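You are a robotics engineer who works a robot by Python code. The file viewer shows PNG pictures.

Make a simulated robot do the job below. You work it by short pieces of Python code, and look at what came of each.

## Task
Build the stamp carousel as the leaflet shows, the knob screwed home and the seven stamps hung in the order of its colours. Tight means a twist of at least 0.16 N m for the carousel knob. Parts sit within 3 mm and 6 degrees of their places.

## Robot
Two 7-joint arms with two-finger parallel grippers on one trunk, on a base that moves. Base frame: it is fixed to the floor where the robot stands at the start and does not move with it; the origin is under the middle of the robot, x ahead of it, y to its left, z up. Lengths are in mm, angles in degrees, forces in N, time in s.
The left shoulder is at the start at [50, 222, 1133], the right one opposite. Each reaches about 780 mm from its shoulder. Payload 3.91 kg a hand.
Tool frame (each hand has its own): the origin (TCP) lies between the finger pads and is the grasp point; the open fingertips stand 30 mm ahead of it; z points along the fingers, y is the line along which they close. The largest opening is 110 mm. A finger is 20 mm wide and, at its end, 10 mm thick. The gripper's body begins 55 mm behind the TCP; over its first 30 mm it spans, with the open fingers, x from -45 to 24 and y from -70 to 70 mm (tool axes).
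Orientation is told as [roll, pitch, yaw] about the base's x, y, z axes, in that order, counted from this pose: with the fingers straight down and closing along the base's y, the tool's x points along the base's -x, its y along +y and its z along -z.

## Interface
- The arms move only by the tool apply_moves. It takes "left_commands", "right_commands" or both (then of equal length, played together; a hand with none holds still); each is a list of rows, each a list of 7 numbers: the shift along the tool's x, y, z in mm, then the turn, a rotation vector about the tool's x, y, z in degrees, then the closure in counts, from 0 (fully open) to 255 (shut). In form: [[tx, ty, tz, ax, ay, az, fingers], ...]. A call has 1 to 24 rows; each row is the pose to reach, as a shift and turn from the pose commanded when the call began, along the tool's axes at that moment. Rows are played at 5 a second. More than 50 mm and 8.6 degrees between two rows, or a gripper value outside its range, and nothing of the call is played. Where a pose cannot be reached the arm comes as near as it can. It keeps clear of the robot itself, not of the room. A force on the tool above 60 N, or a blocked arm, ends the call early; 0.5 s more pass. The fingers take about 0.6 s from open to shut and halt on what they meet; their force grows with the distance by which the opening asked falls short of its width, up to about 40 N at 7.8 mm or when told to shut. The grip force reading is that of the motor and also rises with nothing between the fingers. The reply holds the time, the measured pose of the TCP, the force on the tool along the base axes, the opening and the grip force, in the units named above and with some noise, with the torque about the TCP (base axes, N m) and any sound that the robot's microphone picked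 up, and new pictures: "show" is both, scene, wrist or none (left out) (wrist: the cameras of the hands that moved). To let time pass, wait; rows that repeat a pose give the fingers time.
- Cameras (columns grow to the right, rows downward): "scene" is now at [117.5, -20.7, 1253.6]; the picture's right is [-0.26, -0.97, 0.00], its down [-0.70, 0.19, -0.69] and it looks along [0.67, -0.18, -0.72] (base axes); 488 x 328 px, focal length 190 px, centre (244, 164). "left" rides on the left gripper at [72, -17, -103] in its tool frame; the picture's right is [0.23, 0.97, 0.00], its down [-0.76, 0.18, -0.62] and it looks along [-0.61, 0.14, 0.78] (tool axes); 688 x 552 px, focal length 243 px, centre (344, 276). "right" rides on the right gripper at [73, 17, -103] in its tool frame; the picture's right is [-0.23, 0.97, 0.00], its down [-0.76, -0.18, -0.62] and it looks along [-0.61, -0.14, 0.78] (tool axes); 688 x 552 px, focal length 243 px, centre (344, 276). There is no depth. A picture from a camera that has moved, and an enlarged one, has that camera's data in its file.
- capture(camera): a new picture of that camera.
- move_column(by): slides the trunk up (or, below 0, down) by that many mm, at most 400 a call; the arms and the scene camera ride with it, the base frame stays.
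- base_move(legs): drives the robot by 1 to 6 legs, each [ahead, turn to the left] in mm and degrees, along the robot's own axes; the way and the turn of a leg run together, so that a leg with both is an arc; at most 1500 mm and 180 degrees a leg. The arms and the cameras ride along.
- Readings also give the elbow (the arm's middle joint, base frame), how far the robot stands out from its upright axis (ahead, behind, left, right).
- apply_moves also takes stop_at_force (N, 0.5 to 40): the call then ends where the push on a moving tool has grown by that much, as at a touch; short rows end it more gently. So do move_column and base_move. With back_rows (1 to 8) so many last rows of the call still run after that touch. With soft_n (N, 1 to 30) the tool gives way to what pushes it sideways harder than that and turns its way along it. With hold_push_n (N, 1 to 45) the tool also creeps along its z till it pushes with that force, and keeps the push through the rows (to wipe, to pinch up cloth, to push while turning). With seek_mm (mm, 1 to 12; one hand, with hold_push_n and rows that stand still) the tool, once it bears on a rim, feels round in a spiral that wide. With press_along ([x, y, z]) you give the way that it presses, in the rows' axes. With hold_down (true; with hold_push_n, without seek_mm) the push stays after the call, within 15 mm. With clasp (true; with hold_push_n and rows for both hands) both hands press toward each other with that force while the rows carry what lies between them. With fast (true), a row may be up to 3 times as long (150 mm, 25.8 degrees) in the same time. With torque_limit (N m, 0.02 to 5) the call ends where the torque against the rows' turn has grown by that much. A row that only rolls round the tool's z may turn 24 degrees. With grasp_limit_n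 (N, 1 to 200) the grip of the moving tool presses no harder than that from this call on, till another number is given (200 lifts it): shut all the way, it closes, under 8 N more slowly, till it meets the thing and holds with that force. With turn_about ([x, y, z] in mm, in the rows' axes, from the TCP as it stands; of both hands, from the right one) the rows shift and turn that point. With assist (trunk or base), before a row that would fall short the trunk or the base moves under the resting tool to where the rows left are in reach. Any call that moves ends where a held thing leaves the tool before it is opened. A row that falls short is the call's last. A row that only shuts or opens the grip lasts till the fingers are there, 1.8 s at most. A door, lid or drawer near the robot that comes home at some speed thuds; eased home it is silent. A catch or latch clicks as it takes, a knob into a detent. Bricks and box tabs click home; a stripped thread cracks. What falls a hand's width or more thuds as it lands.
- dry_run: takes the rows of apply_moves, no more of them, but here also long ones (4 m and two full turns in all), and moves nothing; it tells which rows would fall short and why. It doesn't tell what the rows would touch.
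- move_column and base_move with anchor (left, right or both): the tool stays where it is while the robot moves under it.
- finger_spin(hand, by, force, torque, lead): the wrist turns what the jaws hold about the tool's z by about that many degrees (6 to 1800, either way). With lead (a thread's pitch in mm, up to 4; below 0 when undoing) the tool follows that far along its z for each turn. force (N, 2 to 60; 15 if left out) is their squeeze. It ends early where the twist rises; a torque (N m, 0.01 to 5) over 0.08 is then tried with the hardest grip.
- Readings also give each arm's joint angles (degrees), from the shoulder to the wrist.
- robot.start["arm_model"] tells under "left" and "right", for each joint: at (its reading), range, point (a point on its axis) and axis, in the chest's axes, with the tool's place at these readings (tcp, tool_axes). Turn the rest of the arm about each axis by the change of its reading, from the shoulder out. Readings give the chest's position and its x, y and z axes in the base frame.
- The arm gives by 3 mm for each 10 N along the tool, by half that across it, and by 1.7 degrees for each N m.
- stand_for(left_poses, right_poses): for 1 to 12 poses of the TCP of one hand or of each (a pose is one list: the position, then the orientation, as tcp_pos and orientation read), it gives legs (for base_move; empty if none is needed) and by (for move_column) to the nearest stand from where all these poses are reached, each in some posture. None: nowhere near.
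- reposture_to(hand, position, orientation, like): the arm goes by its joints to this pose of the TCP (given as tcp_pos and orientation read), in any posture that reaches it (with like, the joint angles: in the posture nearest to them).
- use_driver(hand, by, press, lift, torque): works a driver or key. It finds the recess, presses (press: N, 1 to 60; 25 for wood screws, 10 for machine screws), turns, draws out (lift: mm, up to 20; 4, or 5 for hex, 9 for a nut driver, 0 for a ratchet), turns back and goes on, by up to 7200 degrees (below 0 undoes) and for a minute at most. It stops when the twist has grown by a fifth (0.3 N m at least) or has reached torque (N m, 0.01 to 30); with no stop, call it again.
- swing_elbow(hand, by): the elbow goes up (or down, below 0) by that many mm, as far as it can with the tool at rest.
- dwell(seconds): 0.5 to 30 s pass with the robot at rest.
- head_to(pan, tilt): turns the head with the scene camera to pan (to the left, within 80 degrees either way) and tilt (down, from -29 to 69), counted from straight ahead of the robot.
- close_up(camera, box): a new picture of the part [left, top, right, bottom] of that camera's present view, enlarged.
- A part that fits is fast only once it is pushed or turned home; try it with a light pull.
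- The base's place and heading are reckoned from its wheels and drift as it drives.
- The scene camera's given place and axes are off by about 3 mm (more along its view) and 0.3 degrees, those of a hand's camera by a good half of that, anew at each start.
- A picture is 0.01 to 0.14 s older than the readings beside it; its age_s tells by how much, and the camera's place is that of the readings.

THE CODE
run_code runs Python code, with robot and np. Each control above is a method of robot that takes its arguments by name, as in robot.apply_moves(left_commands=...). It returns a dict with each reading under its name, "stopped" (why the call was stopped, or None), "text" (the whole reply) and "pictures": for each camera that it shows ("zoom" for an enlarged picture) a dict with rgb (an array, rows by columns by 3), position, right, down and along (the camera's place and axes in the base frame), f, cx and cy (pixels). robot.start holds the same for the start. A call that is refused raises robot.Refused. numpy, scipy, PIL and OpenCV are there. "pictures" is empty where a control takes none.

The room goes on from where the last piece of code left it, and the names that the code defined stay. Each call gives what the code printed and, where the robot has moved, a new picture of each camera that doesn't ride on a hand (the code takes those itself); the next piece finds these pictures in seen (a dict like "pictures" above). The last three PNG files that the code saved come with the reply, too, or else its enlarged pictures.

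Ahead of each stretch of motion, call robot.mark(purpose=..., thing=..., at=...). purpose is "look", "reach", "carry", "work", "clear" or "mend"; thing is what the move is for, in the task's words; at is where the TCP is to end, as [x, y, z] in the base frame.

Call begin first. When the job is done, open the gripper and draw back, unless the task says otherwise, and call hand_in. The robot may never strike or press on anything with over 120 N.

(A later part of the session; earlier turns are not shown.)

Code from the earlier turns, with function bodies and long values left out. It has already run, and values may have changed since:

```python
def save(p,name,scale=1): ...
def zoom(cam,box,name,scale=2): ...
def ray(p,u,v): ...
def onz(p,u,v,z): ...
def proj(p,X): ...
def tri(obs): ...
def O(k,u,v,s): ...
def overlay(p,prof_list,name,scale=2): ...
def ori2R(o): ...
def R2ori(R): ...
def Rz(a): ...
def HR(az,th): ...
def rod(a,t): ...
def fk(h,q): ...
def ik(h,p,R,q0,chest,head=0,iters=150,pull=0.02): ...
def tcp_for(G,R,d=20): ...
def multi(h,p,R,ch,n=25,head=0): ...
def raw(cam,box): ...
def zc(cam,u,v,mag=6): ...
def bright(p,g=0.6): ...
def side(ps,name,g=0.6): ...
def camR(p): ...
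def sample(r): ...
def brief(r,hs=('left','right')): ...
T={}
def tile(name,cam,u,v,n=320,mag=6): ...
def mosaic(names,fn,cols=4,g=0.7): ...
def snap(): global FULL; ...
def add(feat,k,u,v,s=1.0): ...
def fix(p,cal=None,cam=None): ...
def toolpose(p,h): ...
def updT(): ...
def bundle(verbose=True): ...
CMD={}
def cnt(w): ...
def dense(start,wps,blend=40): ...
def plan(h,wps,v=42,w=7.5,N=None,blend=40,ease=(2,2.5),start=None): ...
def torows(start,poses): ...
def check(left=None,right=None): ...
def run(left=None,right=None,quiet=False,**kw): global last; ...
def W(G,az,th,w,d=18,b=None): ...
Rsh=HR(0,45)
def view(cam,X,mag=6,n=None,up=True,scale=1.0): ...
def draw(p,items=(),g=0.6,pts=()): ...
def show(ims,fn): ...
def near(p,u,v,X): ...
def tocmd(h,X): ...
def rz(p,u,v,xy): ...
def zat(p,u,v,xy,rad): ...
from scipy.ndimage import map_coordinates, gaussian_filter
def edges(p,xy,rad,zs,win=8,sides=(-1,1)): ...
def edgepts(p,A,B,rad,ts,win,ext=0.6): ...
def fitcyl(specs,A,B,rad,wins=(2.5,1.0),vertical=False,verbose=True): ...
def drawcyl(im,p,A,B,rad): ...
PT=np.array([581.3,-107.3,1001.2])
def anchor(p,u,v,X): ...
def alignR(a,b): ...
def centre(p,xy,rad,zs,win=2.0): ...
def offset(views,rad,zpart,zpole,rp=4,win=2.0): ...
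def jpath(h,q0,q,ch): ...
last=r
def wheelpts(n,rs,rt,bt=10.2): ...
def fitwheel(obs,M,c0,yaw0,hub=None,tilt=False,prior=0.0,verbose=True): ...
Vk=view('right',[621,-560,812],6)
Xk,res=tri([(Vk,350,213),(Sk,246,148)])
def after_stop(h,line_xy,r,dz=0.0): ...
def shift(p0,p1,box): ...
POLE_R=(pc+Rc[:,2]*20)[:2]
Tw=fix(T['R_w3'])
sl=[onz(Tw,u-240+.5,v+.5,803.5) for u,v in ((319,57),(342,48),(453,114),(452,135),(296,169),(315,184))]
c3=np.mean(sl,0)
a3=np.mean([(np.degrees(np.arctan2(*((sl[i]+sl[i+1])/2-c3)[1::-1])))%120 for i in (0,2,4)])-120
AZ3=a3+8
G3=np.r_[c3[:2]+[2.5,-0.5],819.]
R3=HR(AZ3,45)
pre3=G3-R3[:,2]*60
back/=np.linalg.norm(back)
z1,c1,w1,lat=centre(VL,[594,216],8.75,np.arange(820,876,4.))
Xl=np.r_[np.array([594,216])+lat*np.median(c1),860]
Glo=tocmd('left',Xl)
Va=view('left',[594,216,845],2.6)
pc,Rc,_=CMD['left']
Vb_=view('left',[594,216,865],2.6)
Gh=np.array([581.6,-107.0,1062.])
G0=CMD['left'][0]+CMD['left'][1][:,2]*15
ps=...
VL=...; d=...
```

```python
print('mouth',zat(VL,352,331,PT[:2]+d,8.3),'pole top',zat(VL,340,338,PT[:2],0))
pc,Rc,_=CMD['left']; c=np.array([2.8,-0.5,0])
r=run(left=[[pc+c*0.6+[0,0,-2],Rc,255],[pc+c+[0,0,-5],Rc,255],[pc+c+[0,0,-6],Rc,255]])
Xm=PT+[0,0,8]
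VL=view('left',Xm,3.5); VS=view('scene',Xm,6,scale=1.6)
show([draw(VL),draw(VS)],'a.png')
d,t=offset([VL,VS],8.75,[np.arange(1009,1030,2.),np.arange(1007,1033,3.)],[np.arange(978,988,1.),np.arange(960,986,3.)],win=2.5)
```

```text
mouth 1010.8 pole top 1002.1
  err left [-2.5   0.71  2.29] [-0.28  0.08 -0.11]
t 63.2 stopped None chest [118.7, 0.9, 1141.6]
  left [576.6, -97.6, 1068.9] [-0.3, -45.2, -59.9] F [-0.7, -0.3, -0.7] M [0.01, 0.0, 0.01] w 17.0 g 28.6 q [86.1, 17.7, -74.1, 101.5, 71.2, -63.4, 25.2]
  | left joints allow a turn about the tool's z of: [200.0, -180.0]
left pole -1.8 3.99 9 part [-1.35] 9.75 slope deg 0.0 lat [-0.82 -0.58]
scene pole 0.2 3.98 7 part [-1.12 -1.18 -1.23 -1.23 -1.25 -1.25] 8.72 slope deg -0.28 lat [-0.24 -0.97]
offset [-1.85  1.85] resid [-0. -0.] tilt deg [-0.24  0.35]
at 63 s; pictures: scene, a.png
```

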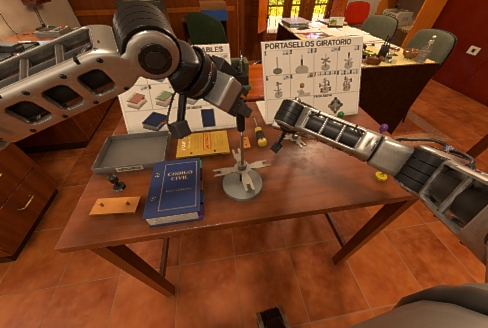

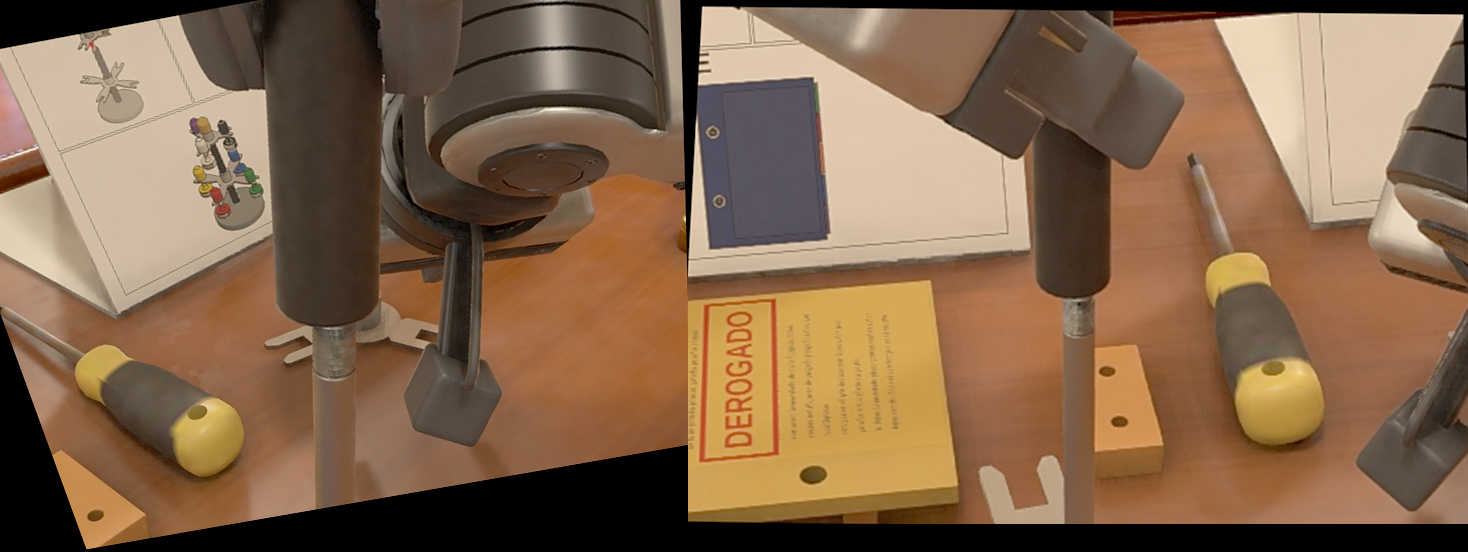

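```python
def centre2(p,xy,rad,zs,win=3.0):
    "best pair of edges a known width apart, summed over heights"
    im=gaussian_filter(np.asarray(p['rgb']).astype(float)**0.6,(0.7,0.7,0)); o=p['position']; dh=np.array(xy)-o[:2]; dh/=np.linalg.norm(dh); lat=np.array([dh[1],-dh[0]])
    offs=np.arange(-rad-win-1,rad+win+1,0.02); tot=0
    for z in zs:
        uv=proj(p,np.c_[np.array(xy)+offs[:,None]*lat,np.full(len(offs),z)])
        g=np.stack([map_coordinates(im[...,k],[uv[:,1],uv[:,0]],order=1) for k in range(3)],1)
        tot=tot+np.sqrt(np.linalg.norm(np.gradient(gaussian_filter(g,(4,0)),axis=0),axis=1))
    cs=np.arange(-win,win,0.02); best=None
    for rr_ in np.arange(rad-0.3,rad+0.31,0.02):
        sc=np.interp(cs-rr_,offs,tot)+np.interp(cs+rr_,offs,tot); k=np.argmax(sc)
        if best is None or sc[k]>best[0]: best=(sc[k],cs[k],rr_)
    return best[1],best[2],lat
def offset2(views,rad,zpart,zpole):
    M=[];b=[]
    for p,zq,zp in zip(views,zpart,zpole):
        c0,w0,lat=centre2(p,PT[:2],3.95,zp); c1,w1,_=centre2(p,PT[:2],rad,zq,4.5); M.append(lat); b.append(c1-c0)
        print(p['cam'],'pole',round(c0,2),round(w0,2),'part',round(c1,2),round(w1,2),'diff',round(c1-c0,2))
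    d=np.linalg.lstsq(np.array(M),np.array(b),rcond=None)[0]; print('offset',d); return d
d=offset2([VL,VS],8.75,[np.arange(1006,1016,.5),np.arange(1006,1016,.5)],[np.arange(976,988,.5),np.arange(965,986,.5)])
pc,Rc,_=CMD['left']; c=np.r_[-d,0]
r=run(left=[[pc+c+[0,0,-z],Rc,255] for z in (0.5,2.5,5,8,11)],stop_at_force=4)
Xm=PT+[0,0,-5]
VL=view('left',Xm,3.5); VS=view('scene',Xm,6,scale=1.6)
show([draw(VL),draw(VS)],'a.png')
d=offset2([VL,VS],8.75,[np.arange(996,1006,.5),np.arange(996,1006,.5)],[np.arange(968,984,.5),np.arange(955,980,.5)])
```

```text
left pole -1.76 4.01 part -2.86 8.73 diff -1.1
scene pole 0.24 3.91 part -1.16 8.67 diff -1.4
offset [0.4  1.34]
  err left [-2.1   1.46  3.79] [-0.37  0.03 -0.21]
t 64.6 stopped None chest [118.8, 0.9, 1141.6]
  left [576.6, -98.2, 1059.4] [-0.3, -45.3, -60.0] F [-0.7, -0.2, 0.1] M [0.0, 0.03, -0.01] w 17.0 g 29.0 q [85.0, 17.6, -74.9, 101.7, 69.8, -62.6, 25.5]
  | left joints allow a turn about the tool's z of: [200.0, -180.0]
left pole 0.12 3.99 part 0.16 8.73 diff 0.04
scene pole 0.16 3.95 part 0.52 8.71 diff 0.36
offset [ 0.28 -0.44]
at 65 s; pictures: scene, a.png
```

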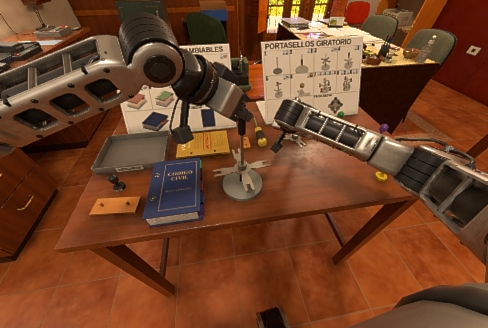

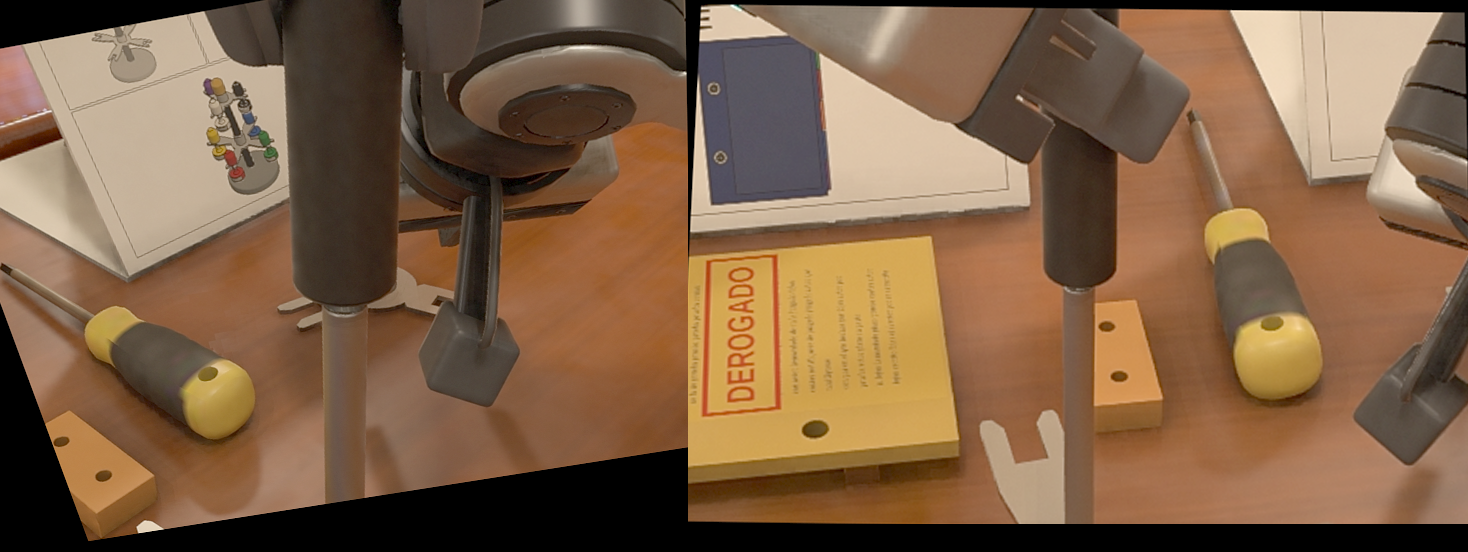

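```python
pc,Rc,_=CMD['left']; c=np.r_[-d*0.7,0]; zl0=last['left_tcp_pos'][2]
ps=[[pc+c+[0,0,-z],Rc,255] for z in [1,3,6,10]+list(np.linspace(10,92,9)[1:])+[95,97,99,101,103,105]]
r=run(left=ps,stop_at_force=4,soft_n=2)
went=zl0-r['left_tcp_pos'][2]; print('went',went)
if r['stopped']: CMD['left'][0]=np.r_[(pc+c)[:2],pc[2]-went]
Xm=np.r_[PT[:2],994-went+15]
VL=view('left',Xm,3); VS=view('scene',Xm,4,scale=1.6)
show([draw(VL),draw(VS)],'a.png')
```

```text
err left [-2.    0.25  7.49] [-0.33 -0.03 -0.14]
  resync left
t 70.3 stopped stopped in row 18 (left hand): the force on the tool changed by as much as was asked; the commanded pose now lies on the row's line, as far along as the tool got chest [118.7, 0.9, 1141.5]
  left [576.5, -99.1, 958.1] [-0.2, -45.3, -60.0] F [1.0, 0.3, -0.1] M [-0.01, -0.01, 0.0] w 17.0 g 28.7 q [73.7, 18.7, -81.1, 101.8, 57.4, -54.5, 25.9]
  | left joints allow a turn about the tool's z of: [360.0, -190.0]
  | stopped in row 18 (left hand): the force on the tool changed by as much as was asked; the commanded pose now lies on the row's line, as far along as the tool got
went 101.30000000000007
at 70 s; pictures: scene, a.png
```

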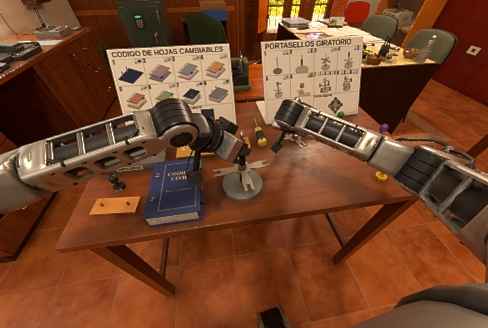

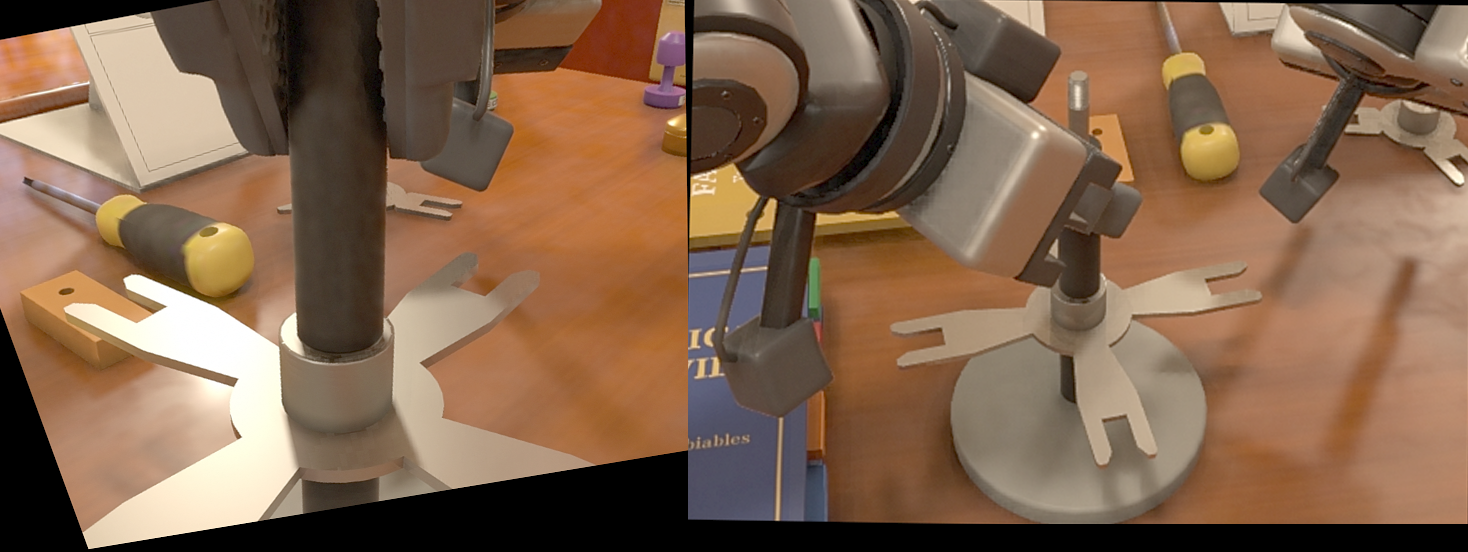

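```python
pc,Rc,_=CMD['left']; G0=pc+Rc[:,2]*15
back=-np.r_[Rc[:2,2],0]; back/=np.linalg.norm(back)
ps=[[pc,Rc,cnt(26)],[pc+[0,0,1],Rc,cnt(38)]]
ps+=plan('left',[W(G0+back*60+[0,0,25],-60,45,50,15),W(np.r_[G0[:2]+back[:2]*160,1010],-60,45,70,15)],start=ps[-1],ease=(2,2.5))
print(len(ps))
if check(left=ps):
    robot.mark(purpose='clear',thing='long sleeve',at=ps[-1][0].tolist())
    r=run(left=ps)
    VL=view('left',PT-[0,0,40],2.5); Vw=view('right',[748,-359,808],2.6,scale=1.5)
    show([draw(VL)],'a.png'); show([draw(Vw,g=0.7)],'b.png')
```

```text
9
dry: every row is in reach
  err left [-0.3   2.09  3.09] [-0.29 -0.09  0.13]
t 73.3 stopped None chest [118.4, 1.0, 1145.3]
  left [498.2, 41.3, 1023.7] [-0.1, -45.3, -59.8] F [-0.5, 0.0, 0.0] M [0.01, 0.0, -0.03] w 70.0 g 0.0 q [76.7, 49.2, -72.9, 133.2, 69.9, -59.3, 26.1]
  | left joints allow a turn about the tool's z of: [260.0, -180.0]
at 73 s; pictures: scene, a.png, b.png
```

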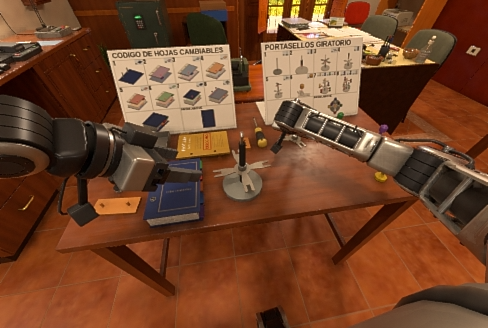

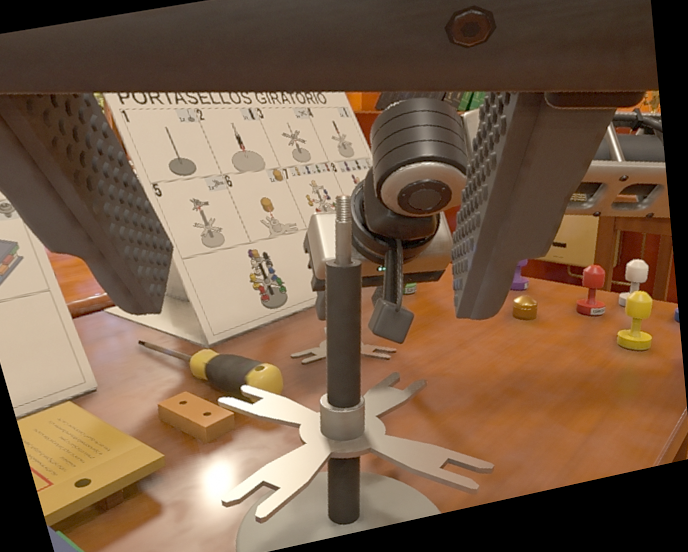

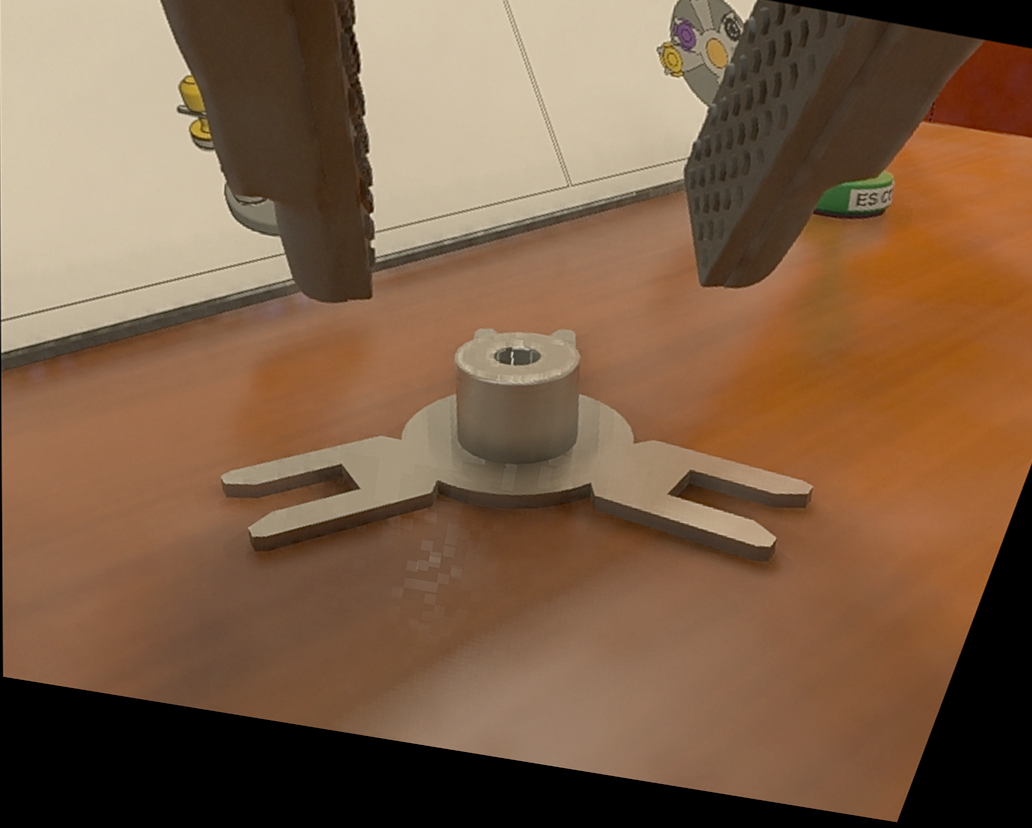

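```python
pw=[(341,463),(360,488),(222,477),(250,530),(692,470),(668,495),(811,485),(773,538),(484,329),(566,330)]
for rs,rt in ((35,56),(34,55),(36,57)):
    W3=wheelpts(3,rs,rt); x3=fitwheel([(Vw,pw)],W3,np.array([748,-359,802]),-49,hub=[(Vw,(517,356),17)])
    print(rs,rz(Vw,580,357,x3[:2]),rz(Vw,455,357,x3[:2]),rz(Vw,634,440,x3[:2]))
W3=wheelpts(3,35,56); x3=fitwheel([(Vw,pw)],W3,np.array([748,-359,802]),-49,hub=[(Vw,(517,356),17)])
print(toolpose(FULL['right'],'right')[0],CMD['right'][0])
```

```text
wheel [ 748.73 -360.31  802.82  -48.86    0.      0.  ] res [-0.1  0.3 -0.7 -0.5  0.2  0.5  1.4  2.1 -1.  -0.5  0.7 -1.7 -0.2  3.2
 -0.5  4.5 -0.  -1.9  0.1 -1.8  0.4 -1.1]
35 (12.0, 819.8) (11.9, 819.7) (23.1, 803.0)
wheel [ 746.31 -357.69  804.62  -48.9     0.      0.  ] res [ 1.1  0.1  0.9 -0.2 -0.9  0.5  0.8  3.3 -2.5 -0.6 -1.4 -1.4  0.6  3.5
 -0.5  5.9 -0.8 -1.7  0.9 -1.6  0.3 -2.3]
34 (11.7, 821.3) (11.7, 821.3) (22.6, 804.9)
wheel [ 751.1  -362.83  801.11  -48.84    0.      0.  ] res [-1.7  0.4 -2.6 -0.8  0.8  0.3  1.5  0.8  0.3 -0.4  2.5 -2.1 -1.   2.9
 -0.5  3.1  0.6 -2.2 -0.8 -2.1  0.3 -0.1]
36 (12.2, 818.2) (12.1, 818.2) (23.5, 801.1)
wheel [ 748.73 -360.31  802.82  -48.86    0.      0.  ] res [-0.1  0.3 -0.7 -0.5  0.2  0.5  1.4  2.1 -1.  -0.5  0.7 -1.7 -0.2  3.2
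 -0.5  4.5 -0.  -1.9  0.1 -1.8  0.4 -1.1]
[ 706.65 -321.37  876.12] [ 706.15 -322.04  875.57]
at 73 s; pictures: none, as the robot has not moved
```

```python
G3=tocmd('right',[x3[0],x3[1],x3[2]+17.2]); print(G3)
robot.mark(purpose='reach',thing='three-arm wheel',at=tcp_for(G3,R3,20).tolist())
ps=plan('right',[W(G3-R3[:,2]*22,AZ3,45,42,20),W(G3,AZ3,45,36,20)],v=20,blend=15,ease=(2,3))
ps+=[[ps[-1][0],ps[-1][1],255]]
r=run(right=ps,grasp_limit_n=35)
Vw=view('right',[748,-360,810],2.2); show([draw(Vw,g=0.7)],'c.png')
AZR=72
Gh=np.array([583.2,-105.6,1033.])
ps=plan('right',[W(G3+[-4,4,70],AZ3+5,45,0,20,b=50),W([680,-270,1020],15,45,0,20,b=70),W(Gh+[10,-35,14],AZR-8,45,0,20,b=25),W(Gh,AZR,45,0,20)],ease=(4,4),v=38,w=7.8)
print(len(ps)); print([(p+R[:,2]*20).round(0).tolist() for p,R,g in ps])
if 22<r['right_gripper_width']<25 and check(right=ps+[[ps[-1][0]-[0,0,50],ps[-1][1],255]]):
    robot.mark(purpose='carry',thing='three-arm wheel',at=tcp_for([582,-107.5,988],HR(AZR,45),20).tolist())
    r=run(right=ps)
    Xm=PT+[0,0,8]
    VR=view('right',Xm,3.5); VL=view('left',Xm,6); VS=view('scene',Xm,6,scale=2.2)
    show([draw(VR,g=0.8),draw(VL,g=0.8)],'a.png'); show([draw(VS,g=0.9)],'b.png')
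```

```text
[ 748.19 -361.04  819.48]
  err right [ 0.3  -1.21 -1.53] [-0.07 -0.08 -0.04]
t 75.4 stopped None chest [118.4, 1.0, 1145.3]
  right [737.8, -353.0, 832.1] [0.0, -45.1, -40.9] F [-0.6, -0.4, 0.0] M [-0.01, 0.0, 0.02] w 23.0 g 31.6 q [52.7, 35.6, -59.8, 70.0, 16.2, -71.4, 77.7]
  | right joints allow a turn about the tool's z of: [150.0, -280.0]
21
[[748.0, -361.0, 824.0], [747.0, -360.0, 837.0], [746.0, -359.0, 860.0], [740.0, -352.0, 890.0], [735.0, -344.0, 907.0], [728.0, -334.0, 924.0], [719.0, -322.0, 943.0], [710.0, -309.0, 962.0], [700.0, -296.0, 980.0], [690.0, -282.0, 995.0], [680.0, -266.0, 1007.0], [668.0, -249.0, 1018.0], [656.0, -231.0, 1026.0], [643.0, -213.0, 1032.0], [630.0, -193.0, 1036.0], [617.0, -174.0, 1040.0], [604.0, -156.0, 1044.0], [596.0, -142.0, 1044.0], [588.0, -122.0, 1039.0], [584.0, -110.0, 1035.0], [583.0, -106.0, 1033.0]]
dry: every row is in reach
  err right [-1.03  1.05 -0.14] [-0.14 -0.1   0.26]
t 79.9 stopped None chest [117.9, 0.5, 1143.6]
  right [577.8, -118.0, 1047.0] [-0.2, -44.9, 72.4] F [0.2, 0.3, -1.9] M [-0.02, -0.03, -0.02] w 23.3 g 32.0 q [64.1, 49.9, -49.3, 109.4, 95.5, -71.7, -20.0]
  | right joints allow a turn about the tool's z of: [190.0, -150.0]
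at 80 s; pictures: scene, c.png, a.png, b.png
```

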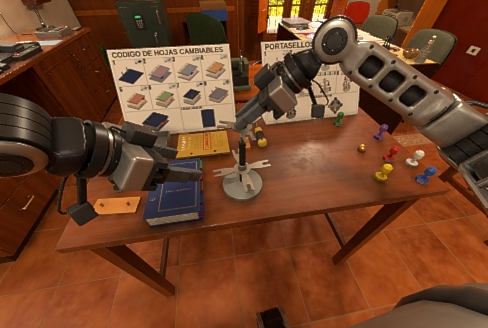

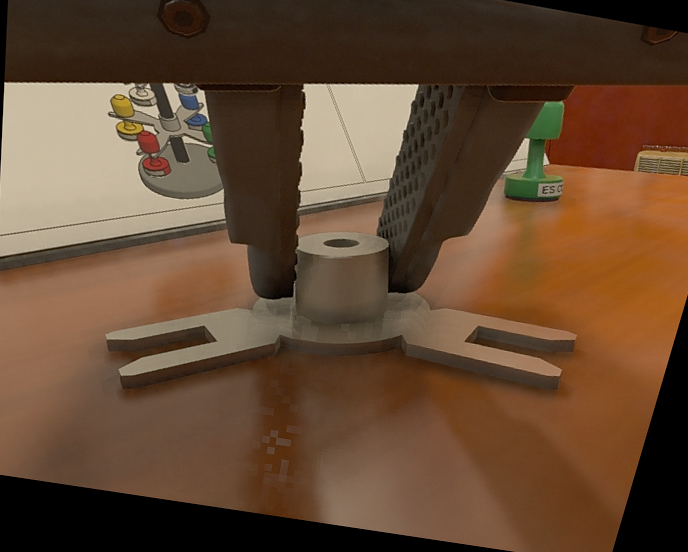

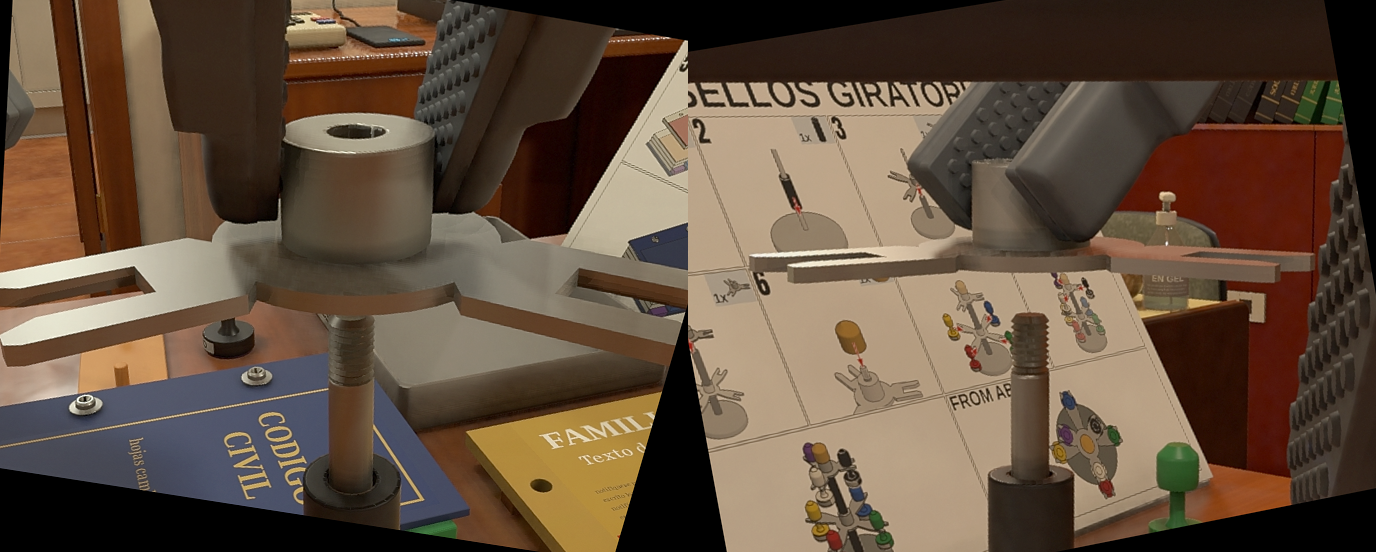

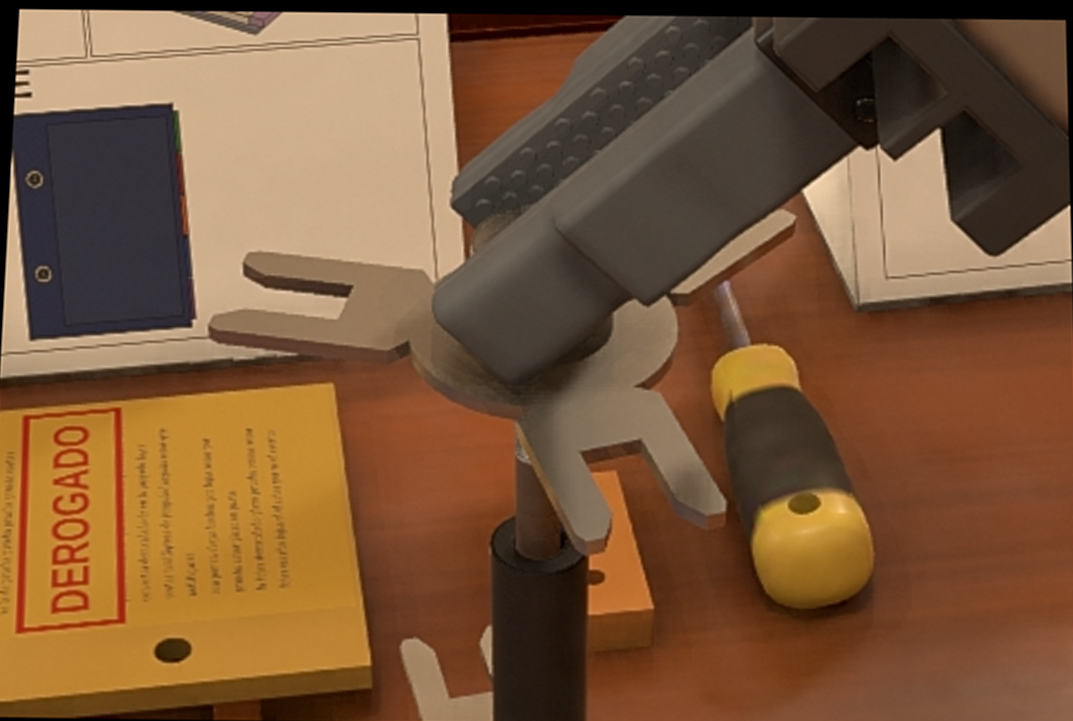

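```python
def latof(p,u,v):
    o=p['position']; dh=PT[:2]-o[:2]; D=np.linalg.norm(dh); dh/=D; lat=np.array([dh[1],-dh[0]]); _,dd=ray(p,u,v); X=o+dd*D/(dd[:2]@dh); return (X[:2]-PT[:2])@lat
cR0,_,latR=centre2(VR,PT[:2],3.95,np.arange(977,987,.5)); cR1,w,_=centre2(VR,PT[:2],12,np.arange(1020,1031,.5),4); print('right',cR0,cR1,w,latof(VR,355.5,131))
cL0,_,latL=centre2(VL,PT[:2],3.95,np.arange(972,987,.5)); E,_,_=edges(VL,PT[:2],12,np.arange(1016,1030,2.),3,sides=(-1,)); print('left',cL0,E[:,1],latof(VL,917-688,250),latof(VL,1144-688,250))
cS0,_,latS=centre2(VS,PT[:2],3.95,np.arange(972,984,.5)); 
xs=fitwheel([(VS,[(581,449),(639,437),(594,541),(716,514),(352,286),(339,319),(246,260),(210,323),(794,218)])],W3,np.array([582,-107.5,1016]),64)
print('scene',cS0,(xs[:2]-PT[:2])@latS,(latof(VS,412,340)+latof(VS,678,330))/2)
M=np.array([latR,latL,latS]); b=np.array([cR1-cR0,np.median(E[:,1])+12-cL0,(xs[:2]-PT[:2])@latS-cS0])
d=np.linalg.lstsq(M,b,rcond=None)[0]; print(b,d,M@d-b)
print('plate bottom',zat(VL,1020-688,271,PT[:2],23),'pole top',zat(VL,342,314,PT[:2],0),'shoulder',zat(VL,342,375,PT[:2],4),'sleeve top',zat(VL,342,474,PT[:2],0))
```

```text
right 1.2600000000000033 1.9600000000000053 11.739999999999998 1.7961819812143083
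left -0.3999999999999977 [-11.9  -12.   -12.15 -12.15 -12.1  -12.1  -12.05] -23.17092430071586 22.766191998519883
wheel [ 583.99 -109.17 1013.85   63.83   -0.      0.  ] res [-0.1  4.1  0.8  4.3 -1.2 -0.9  1.5  0.   0.6  1.1 -1.9  0.2  0.2 -3.
  0.5 -1.5 -3.4 -0.6]
scene 0.06000000000000272 1.1604785624516203 1.4945195361434624
[0.7 0.3 1.1] [ 0.3  -1.15] [ 0.05  0.07 -0.06]
plate bottom 1012.8 pole top 1001.3 shoulder 989.5 sleeve top 968.0
at 80 s; pictures: none, as the robot has not moved
```

```python
pc,Rc,_=CMD['right']; c=np.r_[-d,0]; zr0=pc[2]
r=run(right=[[pc+c+[0,0,-z],Rc,255] for z in (2,6,10,13,16,19)],stop_at_force=4)
Xm=PT+[0,0,-8]
VR=view('right',Xm,3.5); VL=view('left',Xm,6)
show([draw(VR,g=0.8),draw(VL,g=0.8)],'a.png')
cR0,_,latR=centre2(VR,PT[:2],3.95,np.arange(973,979,.3)); cR1,w,_=centre2(VR,PT[:2],12,np.arange(1001,1012,.5),4); print('right',cR0,cR1,w)
cL0,_,latL=centre2(VL,PT[:2],3.95,np.arange(972,987,.5)); E,_,_=edges(VL,PT[:2],12,np.arange(998,1011,2.),3,sides=(-1,)); print('left',cL0,E[:,1])
d=np.linalg.solve(np.array([latR,latL]),[cR1-cR0-0.05,np.median(E[:,1])+12-cL0+0.05]); print(d)
```

```text
err right [-0.03 -0.6  -0.34] [-0.16 -0.17  0.09]
t 81.6 stopped None chest [117.8, 0.5, 1143.6]
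  right [578.5, -118.5, 1027.8] [-0.3, -44.9, 72.3] F [-0.5, 0.2, -0.9] M [-0.01, 0.03, 0.01] w 23.3 g 31.7 q [61.6, 50.4, -49.9, 109.9, 94.0, -69.6, -21.0]
  | right joints allow a turn about the tool's z of: [190.0, -150.0]
right 1.1400000000000041 1.6600000000000055 11.839999999999996
left -0.4199999999999977 [-14.8  -12.2  -12.3  -12.3  -12.3  -12.25 -12.2 ]
[ 0.22 -0.65]
at 82 s; pictures: scene, a.png
```

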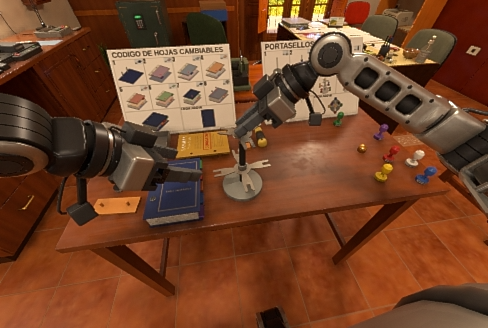

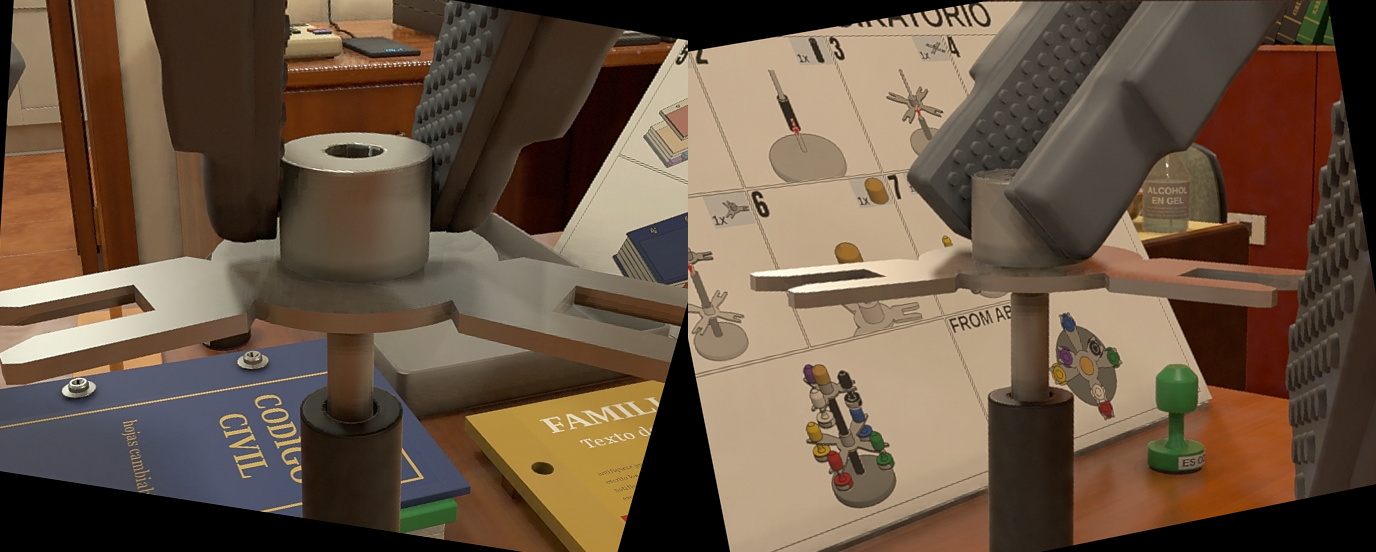

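```python
pc,Rc,_=CMD['right']; c=np.r_[-d,0]; zr0=last['right_tcp_pos'][2]
r=run(right=[[pc+c+[0,0,-z],Rc,255] for z in (0.3,2,4.5,8,12,16,20,23,25,27,29)],stop_at_force=4)
went=zr0-r['right_tcp_pos'][2]; print('went',went)
if r['stopped']: CMD['right'][0]=np.r_[(pc+c)[:2],pc[2]-went]
Xm=PT+[0,0,-22]
VR=view('right',Xm,3.5); VL=view('left',Xm,6)
show([draw(VR,g=0.8),draw(VL,g=0.8)],'a.png')
```

```text
err right [-0.62  0.25 23.26] [ 0.1  -0.33  0.02]
  resync right
t 83.2 stopped stopped in row 5 (right hand): the force on the tool changed by as much as was asked; the commanded pose now lies on the row's line, as far along as the tool got chest [117.7, 0.5, 1143.5]
  right [577.7, -117.0, 1022.4] [-0.4, -45.2, 72.3] F [0.5, 1.0, 0.9] M [0.0, -0.03, 0.01] w 23.3 g 32.2 q [60.8, 50.5, -49.9, 110.2, 93.5, -68.8, -21.3]
  | right joints allow a turn about the tool's z of: [190.0, -150.0]
  | stopped in row 5 (right hand): the force on the tool changed by as much as was asked; the commanded pose now lies on the row's line, as far along as the tool got
went 5.399999999999977
at 83 s; pictures: scene, a.png
```

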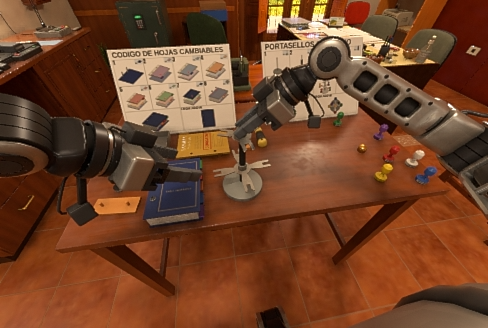

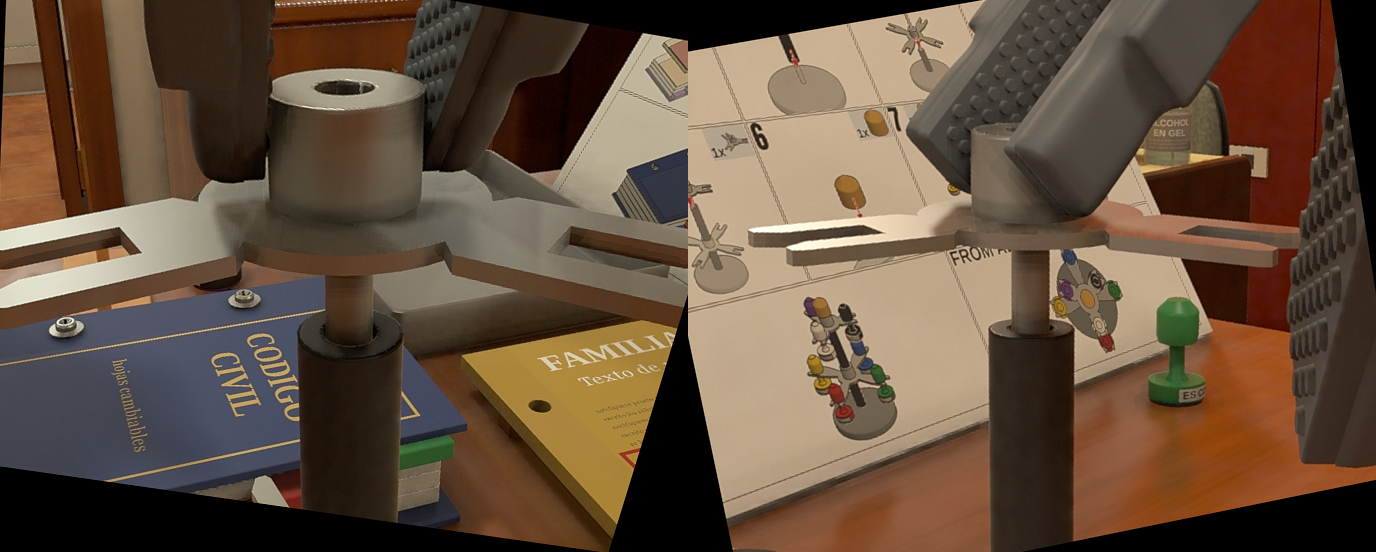

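```python
cR0,_,latR=centre2(VR,PT[:2],3.95,np.arange(972,977,.3)); cR1,w,_=centre2(VR,PT[:2],12,np.arange(996,1007,.5),4); print('right',cR0,cR1,w)
cL0,_,latL=centre2(VL,PT[:2],3.95,np.arange(972,984,.5)); E,_,_=edges(VL,PT[:2],12,np.arange(995,1006,2.),1.5,sides=(-1,)); print('left',cL0,E[:,1])
d=np.linalg.solve(np.array([latR,latL]),[cR1-cR0-0.05,np.median(E[:,1])+12-cL0+0.05]); print(d)
```

```text
right 0.9000000000000035 0.20000000000000373 11.719999999999999
left -0.2999999999999976 [-12.25 -12.4  -12.4  -12.4  -12.4  -12.3 ]
[-0.45  0.79]
at 83 s; pictures: none, as the robot has not moved
```

```python
pc,Rc,_=CMD['right']; c=np.r_[-d*0.8,0]; zr0=last['right_tcp_pos'][2]
r=run(right=[[pc+c*0.7+[0,0,1.5],Rc,255]]+[[pc+c+[0,0,-z],Rc,255] for z in (-1.5,0,2,5,9,13,16,18.5,20.5,22.5,24.5)],stop_at_force=4)
went=zr0-r['right_tcp_pos'][2]; print('went',went)
if r['stopped']: CMD['right'][0]=np.r_[(pc+c)[:2],pc[2]-went]
Xm=PT+[0,0,-22]
VR=view('right',Xm,3.5); VL=view('left',Xm,6)
show([draw(VR,g=0.8),draw(VL,g=0.8)],'a.png')
```

```text
err right [-0.18 -0.21 26.76] [ 0.24 -0.23  0.26]
  resync right
t 84.9 stopped stopped in row 6 (right hand): the force on the tool changed by as much as was asked; the commanded pose now lies on the row's line, as far along as the tool got chest [117.7, 0.5, 1143.5]
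  right [578.5, -118.1, 1025.0] [-0.2, -45.3, 72.4] F [-0.1, -0.2, 0.4] M [0.02, 0.01, 0.0] w 23.3 g 31.4 q [60.7, 50.5, -49.8, 110.0, 93.7, -68.9, -21.6]
  | right joints allow a turn about the tool's z of: [190.0, -150.0]
  | stopped in row 6 (right hand): the force on the tool changed by as much as was asked; the commanded pose now lies on the row's line, as far along as the tool got
went -2.6000000000000227
at 85 s; pictures: scene, a.png
```

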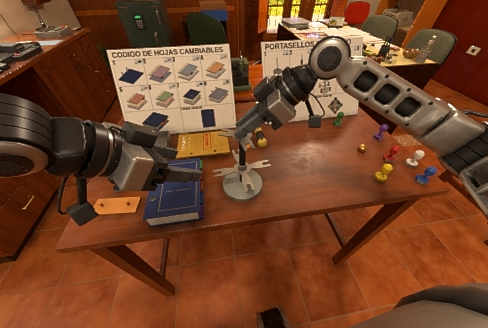

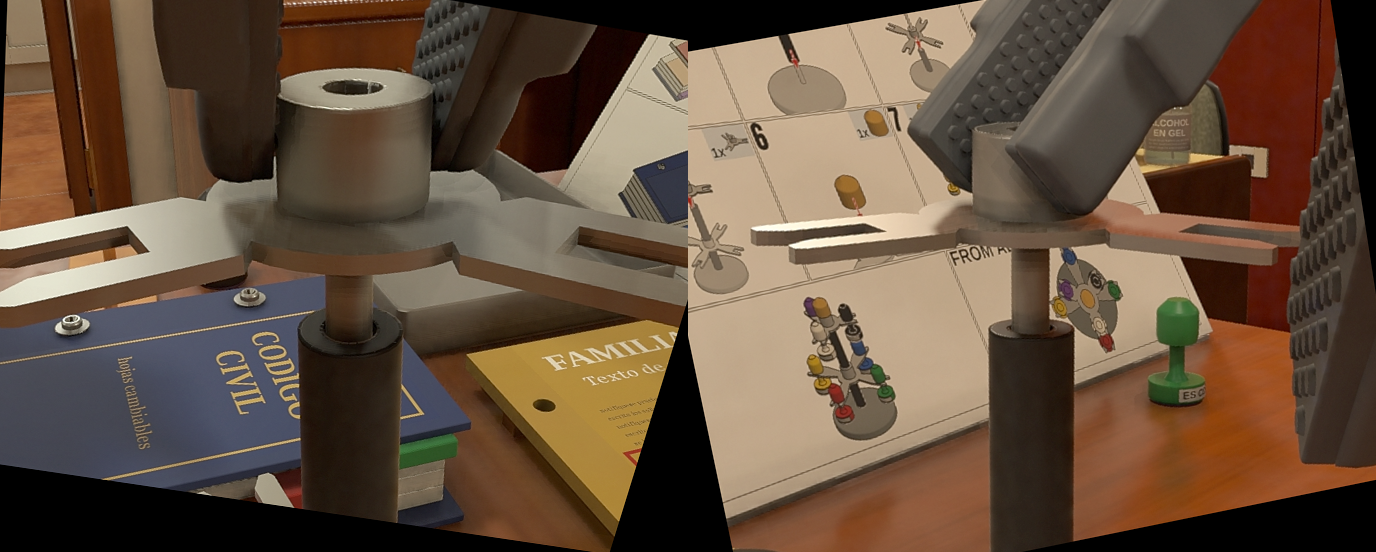

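```python
pc,Rc,_=CMD['right']; zr0=last['right_tcp_pos'][2]
down=(Rc.T@np.array([0,0,-1.])).tolist()
r=robot.apply_moves(right_commands=[[0,0,0,0,0,0,255]]*3,hold_push_n=6,seek_mm=1.5,press_along=down)
brief(r,('right',)); last=r; sample(r); snap()
went=zr0-r['right_tcp_pos'][2]; print('went',went)
VR=view('right',Xm,3.5); VL=view('left',Xm,6)
show([draw(VR,g=0.8),draw(VL,g=0.8)],'a.png')
```

```text
t 90.3 stopped stopped in row 3 (right hand): it sank and bears again, or is held from two sides; the commanded pose is now the measured one chest [117.7, 0.5, 1143.4]
  right [577.2, -117.5, 1001.2] [0.0, -45.2, 72.1] F [-0.1, -0.5, 1.3] M [-0.01, 0.01, 0.02] w 23.3 g 32.3 q [57.9, 50.5, -50.4, 109.7, 92.3, -67.0, -23.2]
  | right joints allow a turn about the tool's z of: [190.0, -140.0]
  | the right tool went since the first touch: [0.5, 1.1, -21.4]
  | stopped in row 3 (right hand): it sank and bears again, or is held from two sides; the commanded pose is now the measured one
went 23.799999999999955
at 90 s; pictures: scene, a.png
```

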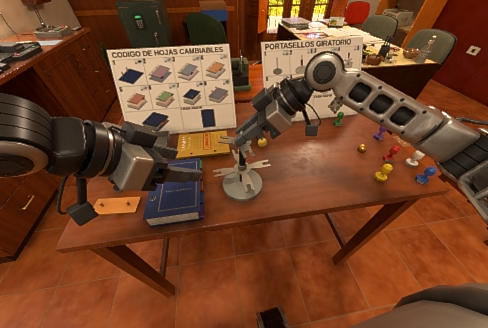

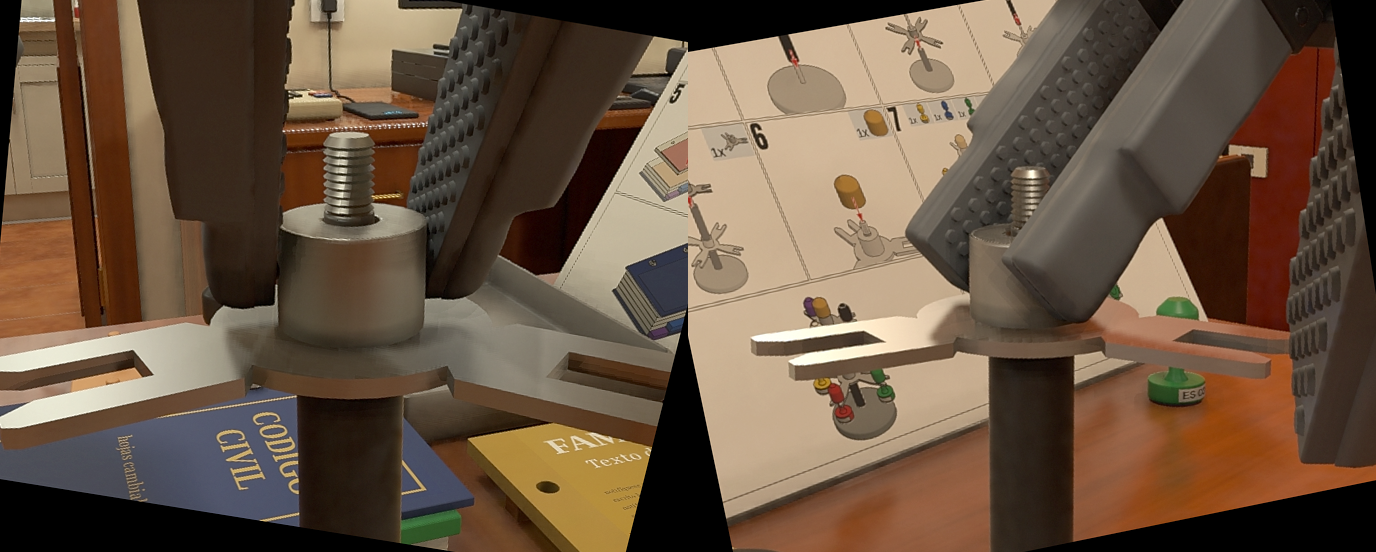

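```python
CMD['right']=[np.array(r['right_tcp_pos'],float),CMD['right'][1],255]
pc,Rc,_=CMD['right']
print('knob r',rz(Vk,424,300,Xk[:2]),rz(Vk,277,300,Xk[:2]),'cyl top',rz(Vk,424,252,Xk[:2]),'bottom',zat(Vk,350,364,Xk[:2],12.5))
ch=np.array(r['chest position'])
for az in (-30,0,30,60):
    q,err,mg,el=ik('right',[619,-559,833],HR(az,0),[70,50,-70,40,85,-80,-20],ch); print(az,q.round(),err,el.round())
    q,err,mg,el=ik('right',[581,-107,1035],HR(az,0),[100,30,-90,90,100,-90,30],ch); print('   ',q.round(),err,el.round())
back=-np.r_[Rc[:2,2],0]; back/=np.linalg.norm(back)
AZK=10
ps=[[pc,Rc,cnt(32)],[pc+[0,0,1],Rc,cnt(42)]]
ps+=plan('right',[(pc+back*40+[0,0,35],Rc,cnt(44),30),W([600,-400,1010],35,20,48,0,b=100),W([619,-559,885],AZK,0,48,0)],start=ps[-1],ease=(3,2.5))
print(len(ps)); check(right=ps+[[np.array([619,-559,833.]),HR(AZK,0),0]])
```

```text
knob r (14.0, 808.0) (13.6, 808.0) cyl top (13.9, 817.2) bottom 799.0
-30 [ 68.  50. -68.  30.  78. -81.   8.] 1.6996926953123648e-13 [ 363. -437. 1074.]
    [106.  29. -97.  92. 104. -91.  92.] 2.781652726238621e-13 [ 427. -351. 1216.]
0 [ 68.  50. -68.  30.  78. -81. -22.] 3.4266756717295437e-13 [ 363. -437. 1074.]
    [106.  29. -96.  92. 104. -91.  62.] 2.465098138475494e-13 [ 427. -351. 1215.]
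30 [ 68.  50. -68.  30.  79. -81. -52.] 5.434606368438975e-13 [ 363. -437. 1074.]
    [106.  29. -96.  92. 104. -91.  32.] 3.0442911757387013e-13 [ 427. -351. 1215.]
60 [ 68.  50. -68.  30.  79. -81. -82.] 5.458649961633514e-13 [ 363. -437. 1074.]
    [106.  29. -96.  92. 104. -91.   2.] 1.9338577518134285e-13 [ 427. -351. 1215.]
17
dry: every row is in reach
at 90 s; pictures: scene
```

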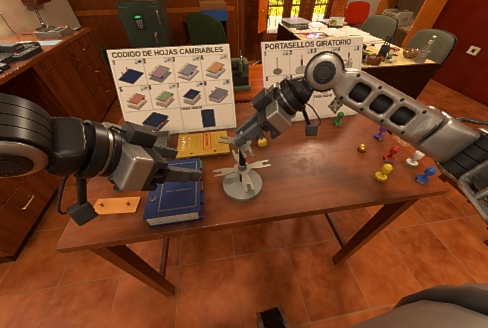

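```python
AZK=50
ps=[[pc,Rc,cnt(32)],[pc+[0,0,1],Rc,cnt(42)]]
ps+=plan('right',[(pc+back*40+[0,0,35],Rc,cnt(44),30),W([600,-420,1010],58,15,48,0,b=120),W([619,-559,880],AZK,0,48,0)],start=ps[-1],ease=(3,2.5))
print(len(ps))
if check(right=ps+[[np.array([619,-559,833.]),HR(AZK,0),0]]):
    robot.mark(purpose='reach',thing='carousel knob',at=[619,-559,833])
    r=run(right=ps)
    Vk=view('right',[619,-559,812],5); Sk=view('scene',[619,-559,812],6,scale=1.6)
    KP=[(13.8,799.5),(13.8,817),(3,824.5)]
    show([draw(Vk,[((619,-559),KP)]),draw(Sk,[((619,-559),KP)])],'a.png'); save(FULL['right'],'b.png',1.5)
```

```text
17
dry: every row is in reach
  err right [ 2.2  0.2 -0.3] [0.14 0.01 0.2 ]
t 94.6 stopped None chest [119.9, 1.1, 1140.7]
  right [621.2, -558.8, 879.7] [0.1, -0.1, 50.2] F [0.0, -1.0, 0.3] M [0.0, 0.03, -0.01] w 47.9 g 0.0 q [69.8, 52.0, -58.6, 36.1, 70.8, -88.8, -69.4]
  | right joints allow a turn about the tool's z of: [240.0, -100.0]
at 95 s; pictures: scene, a.png, b.png
```

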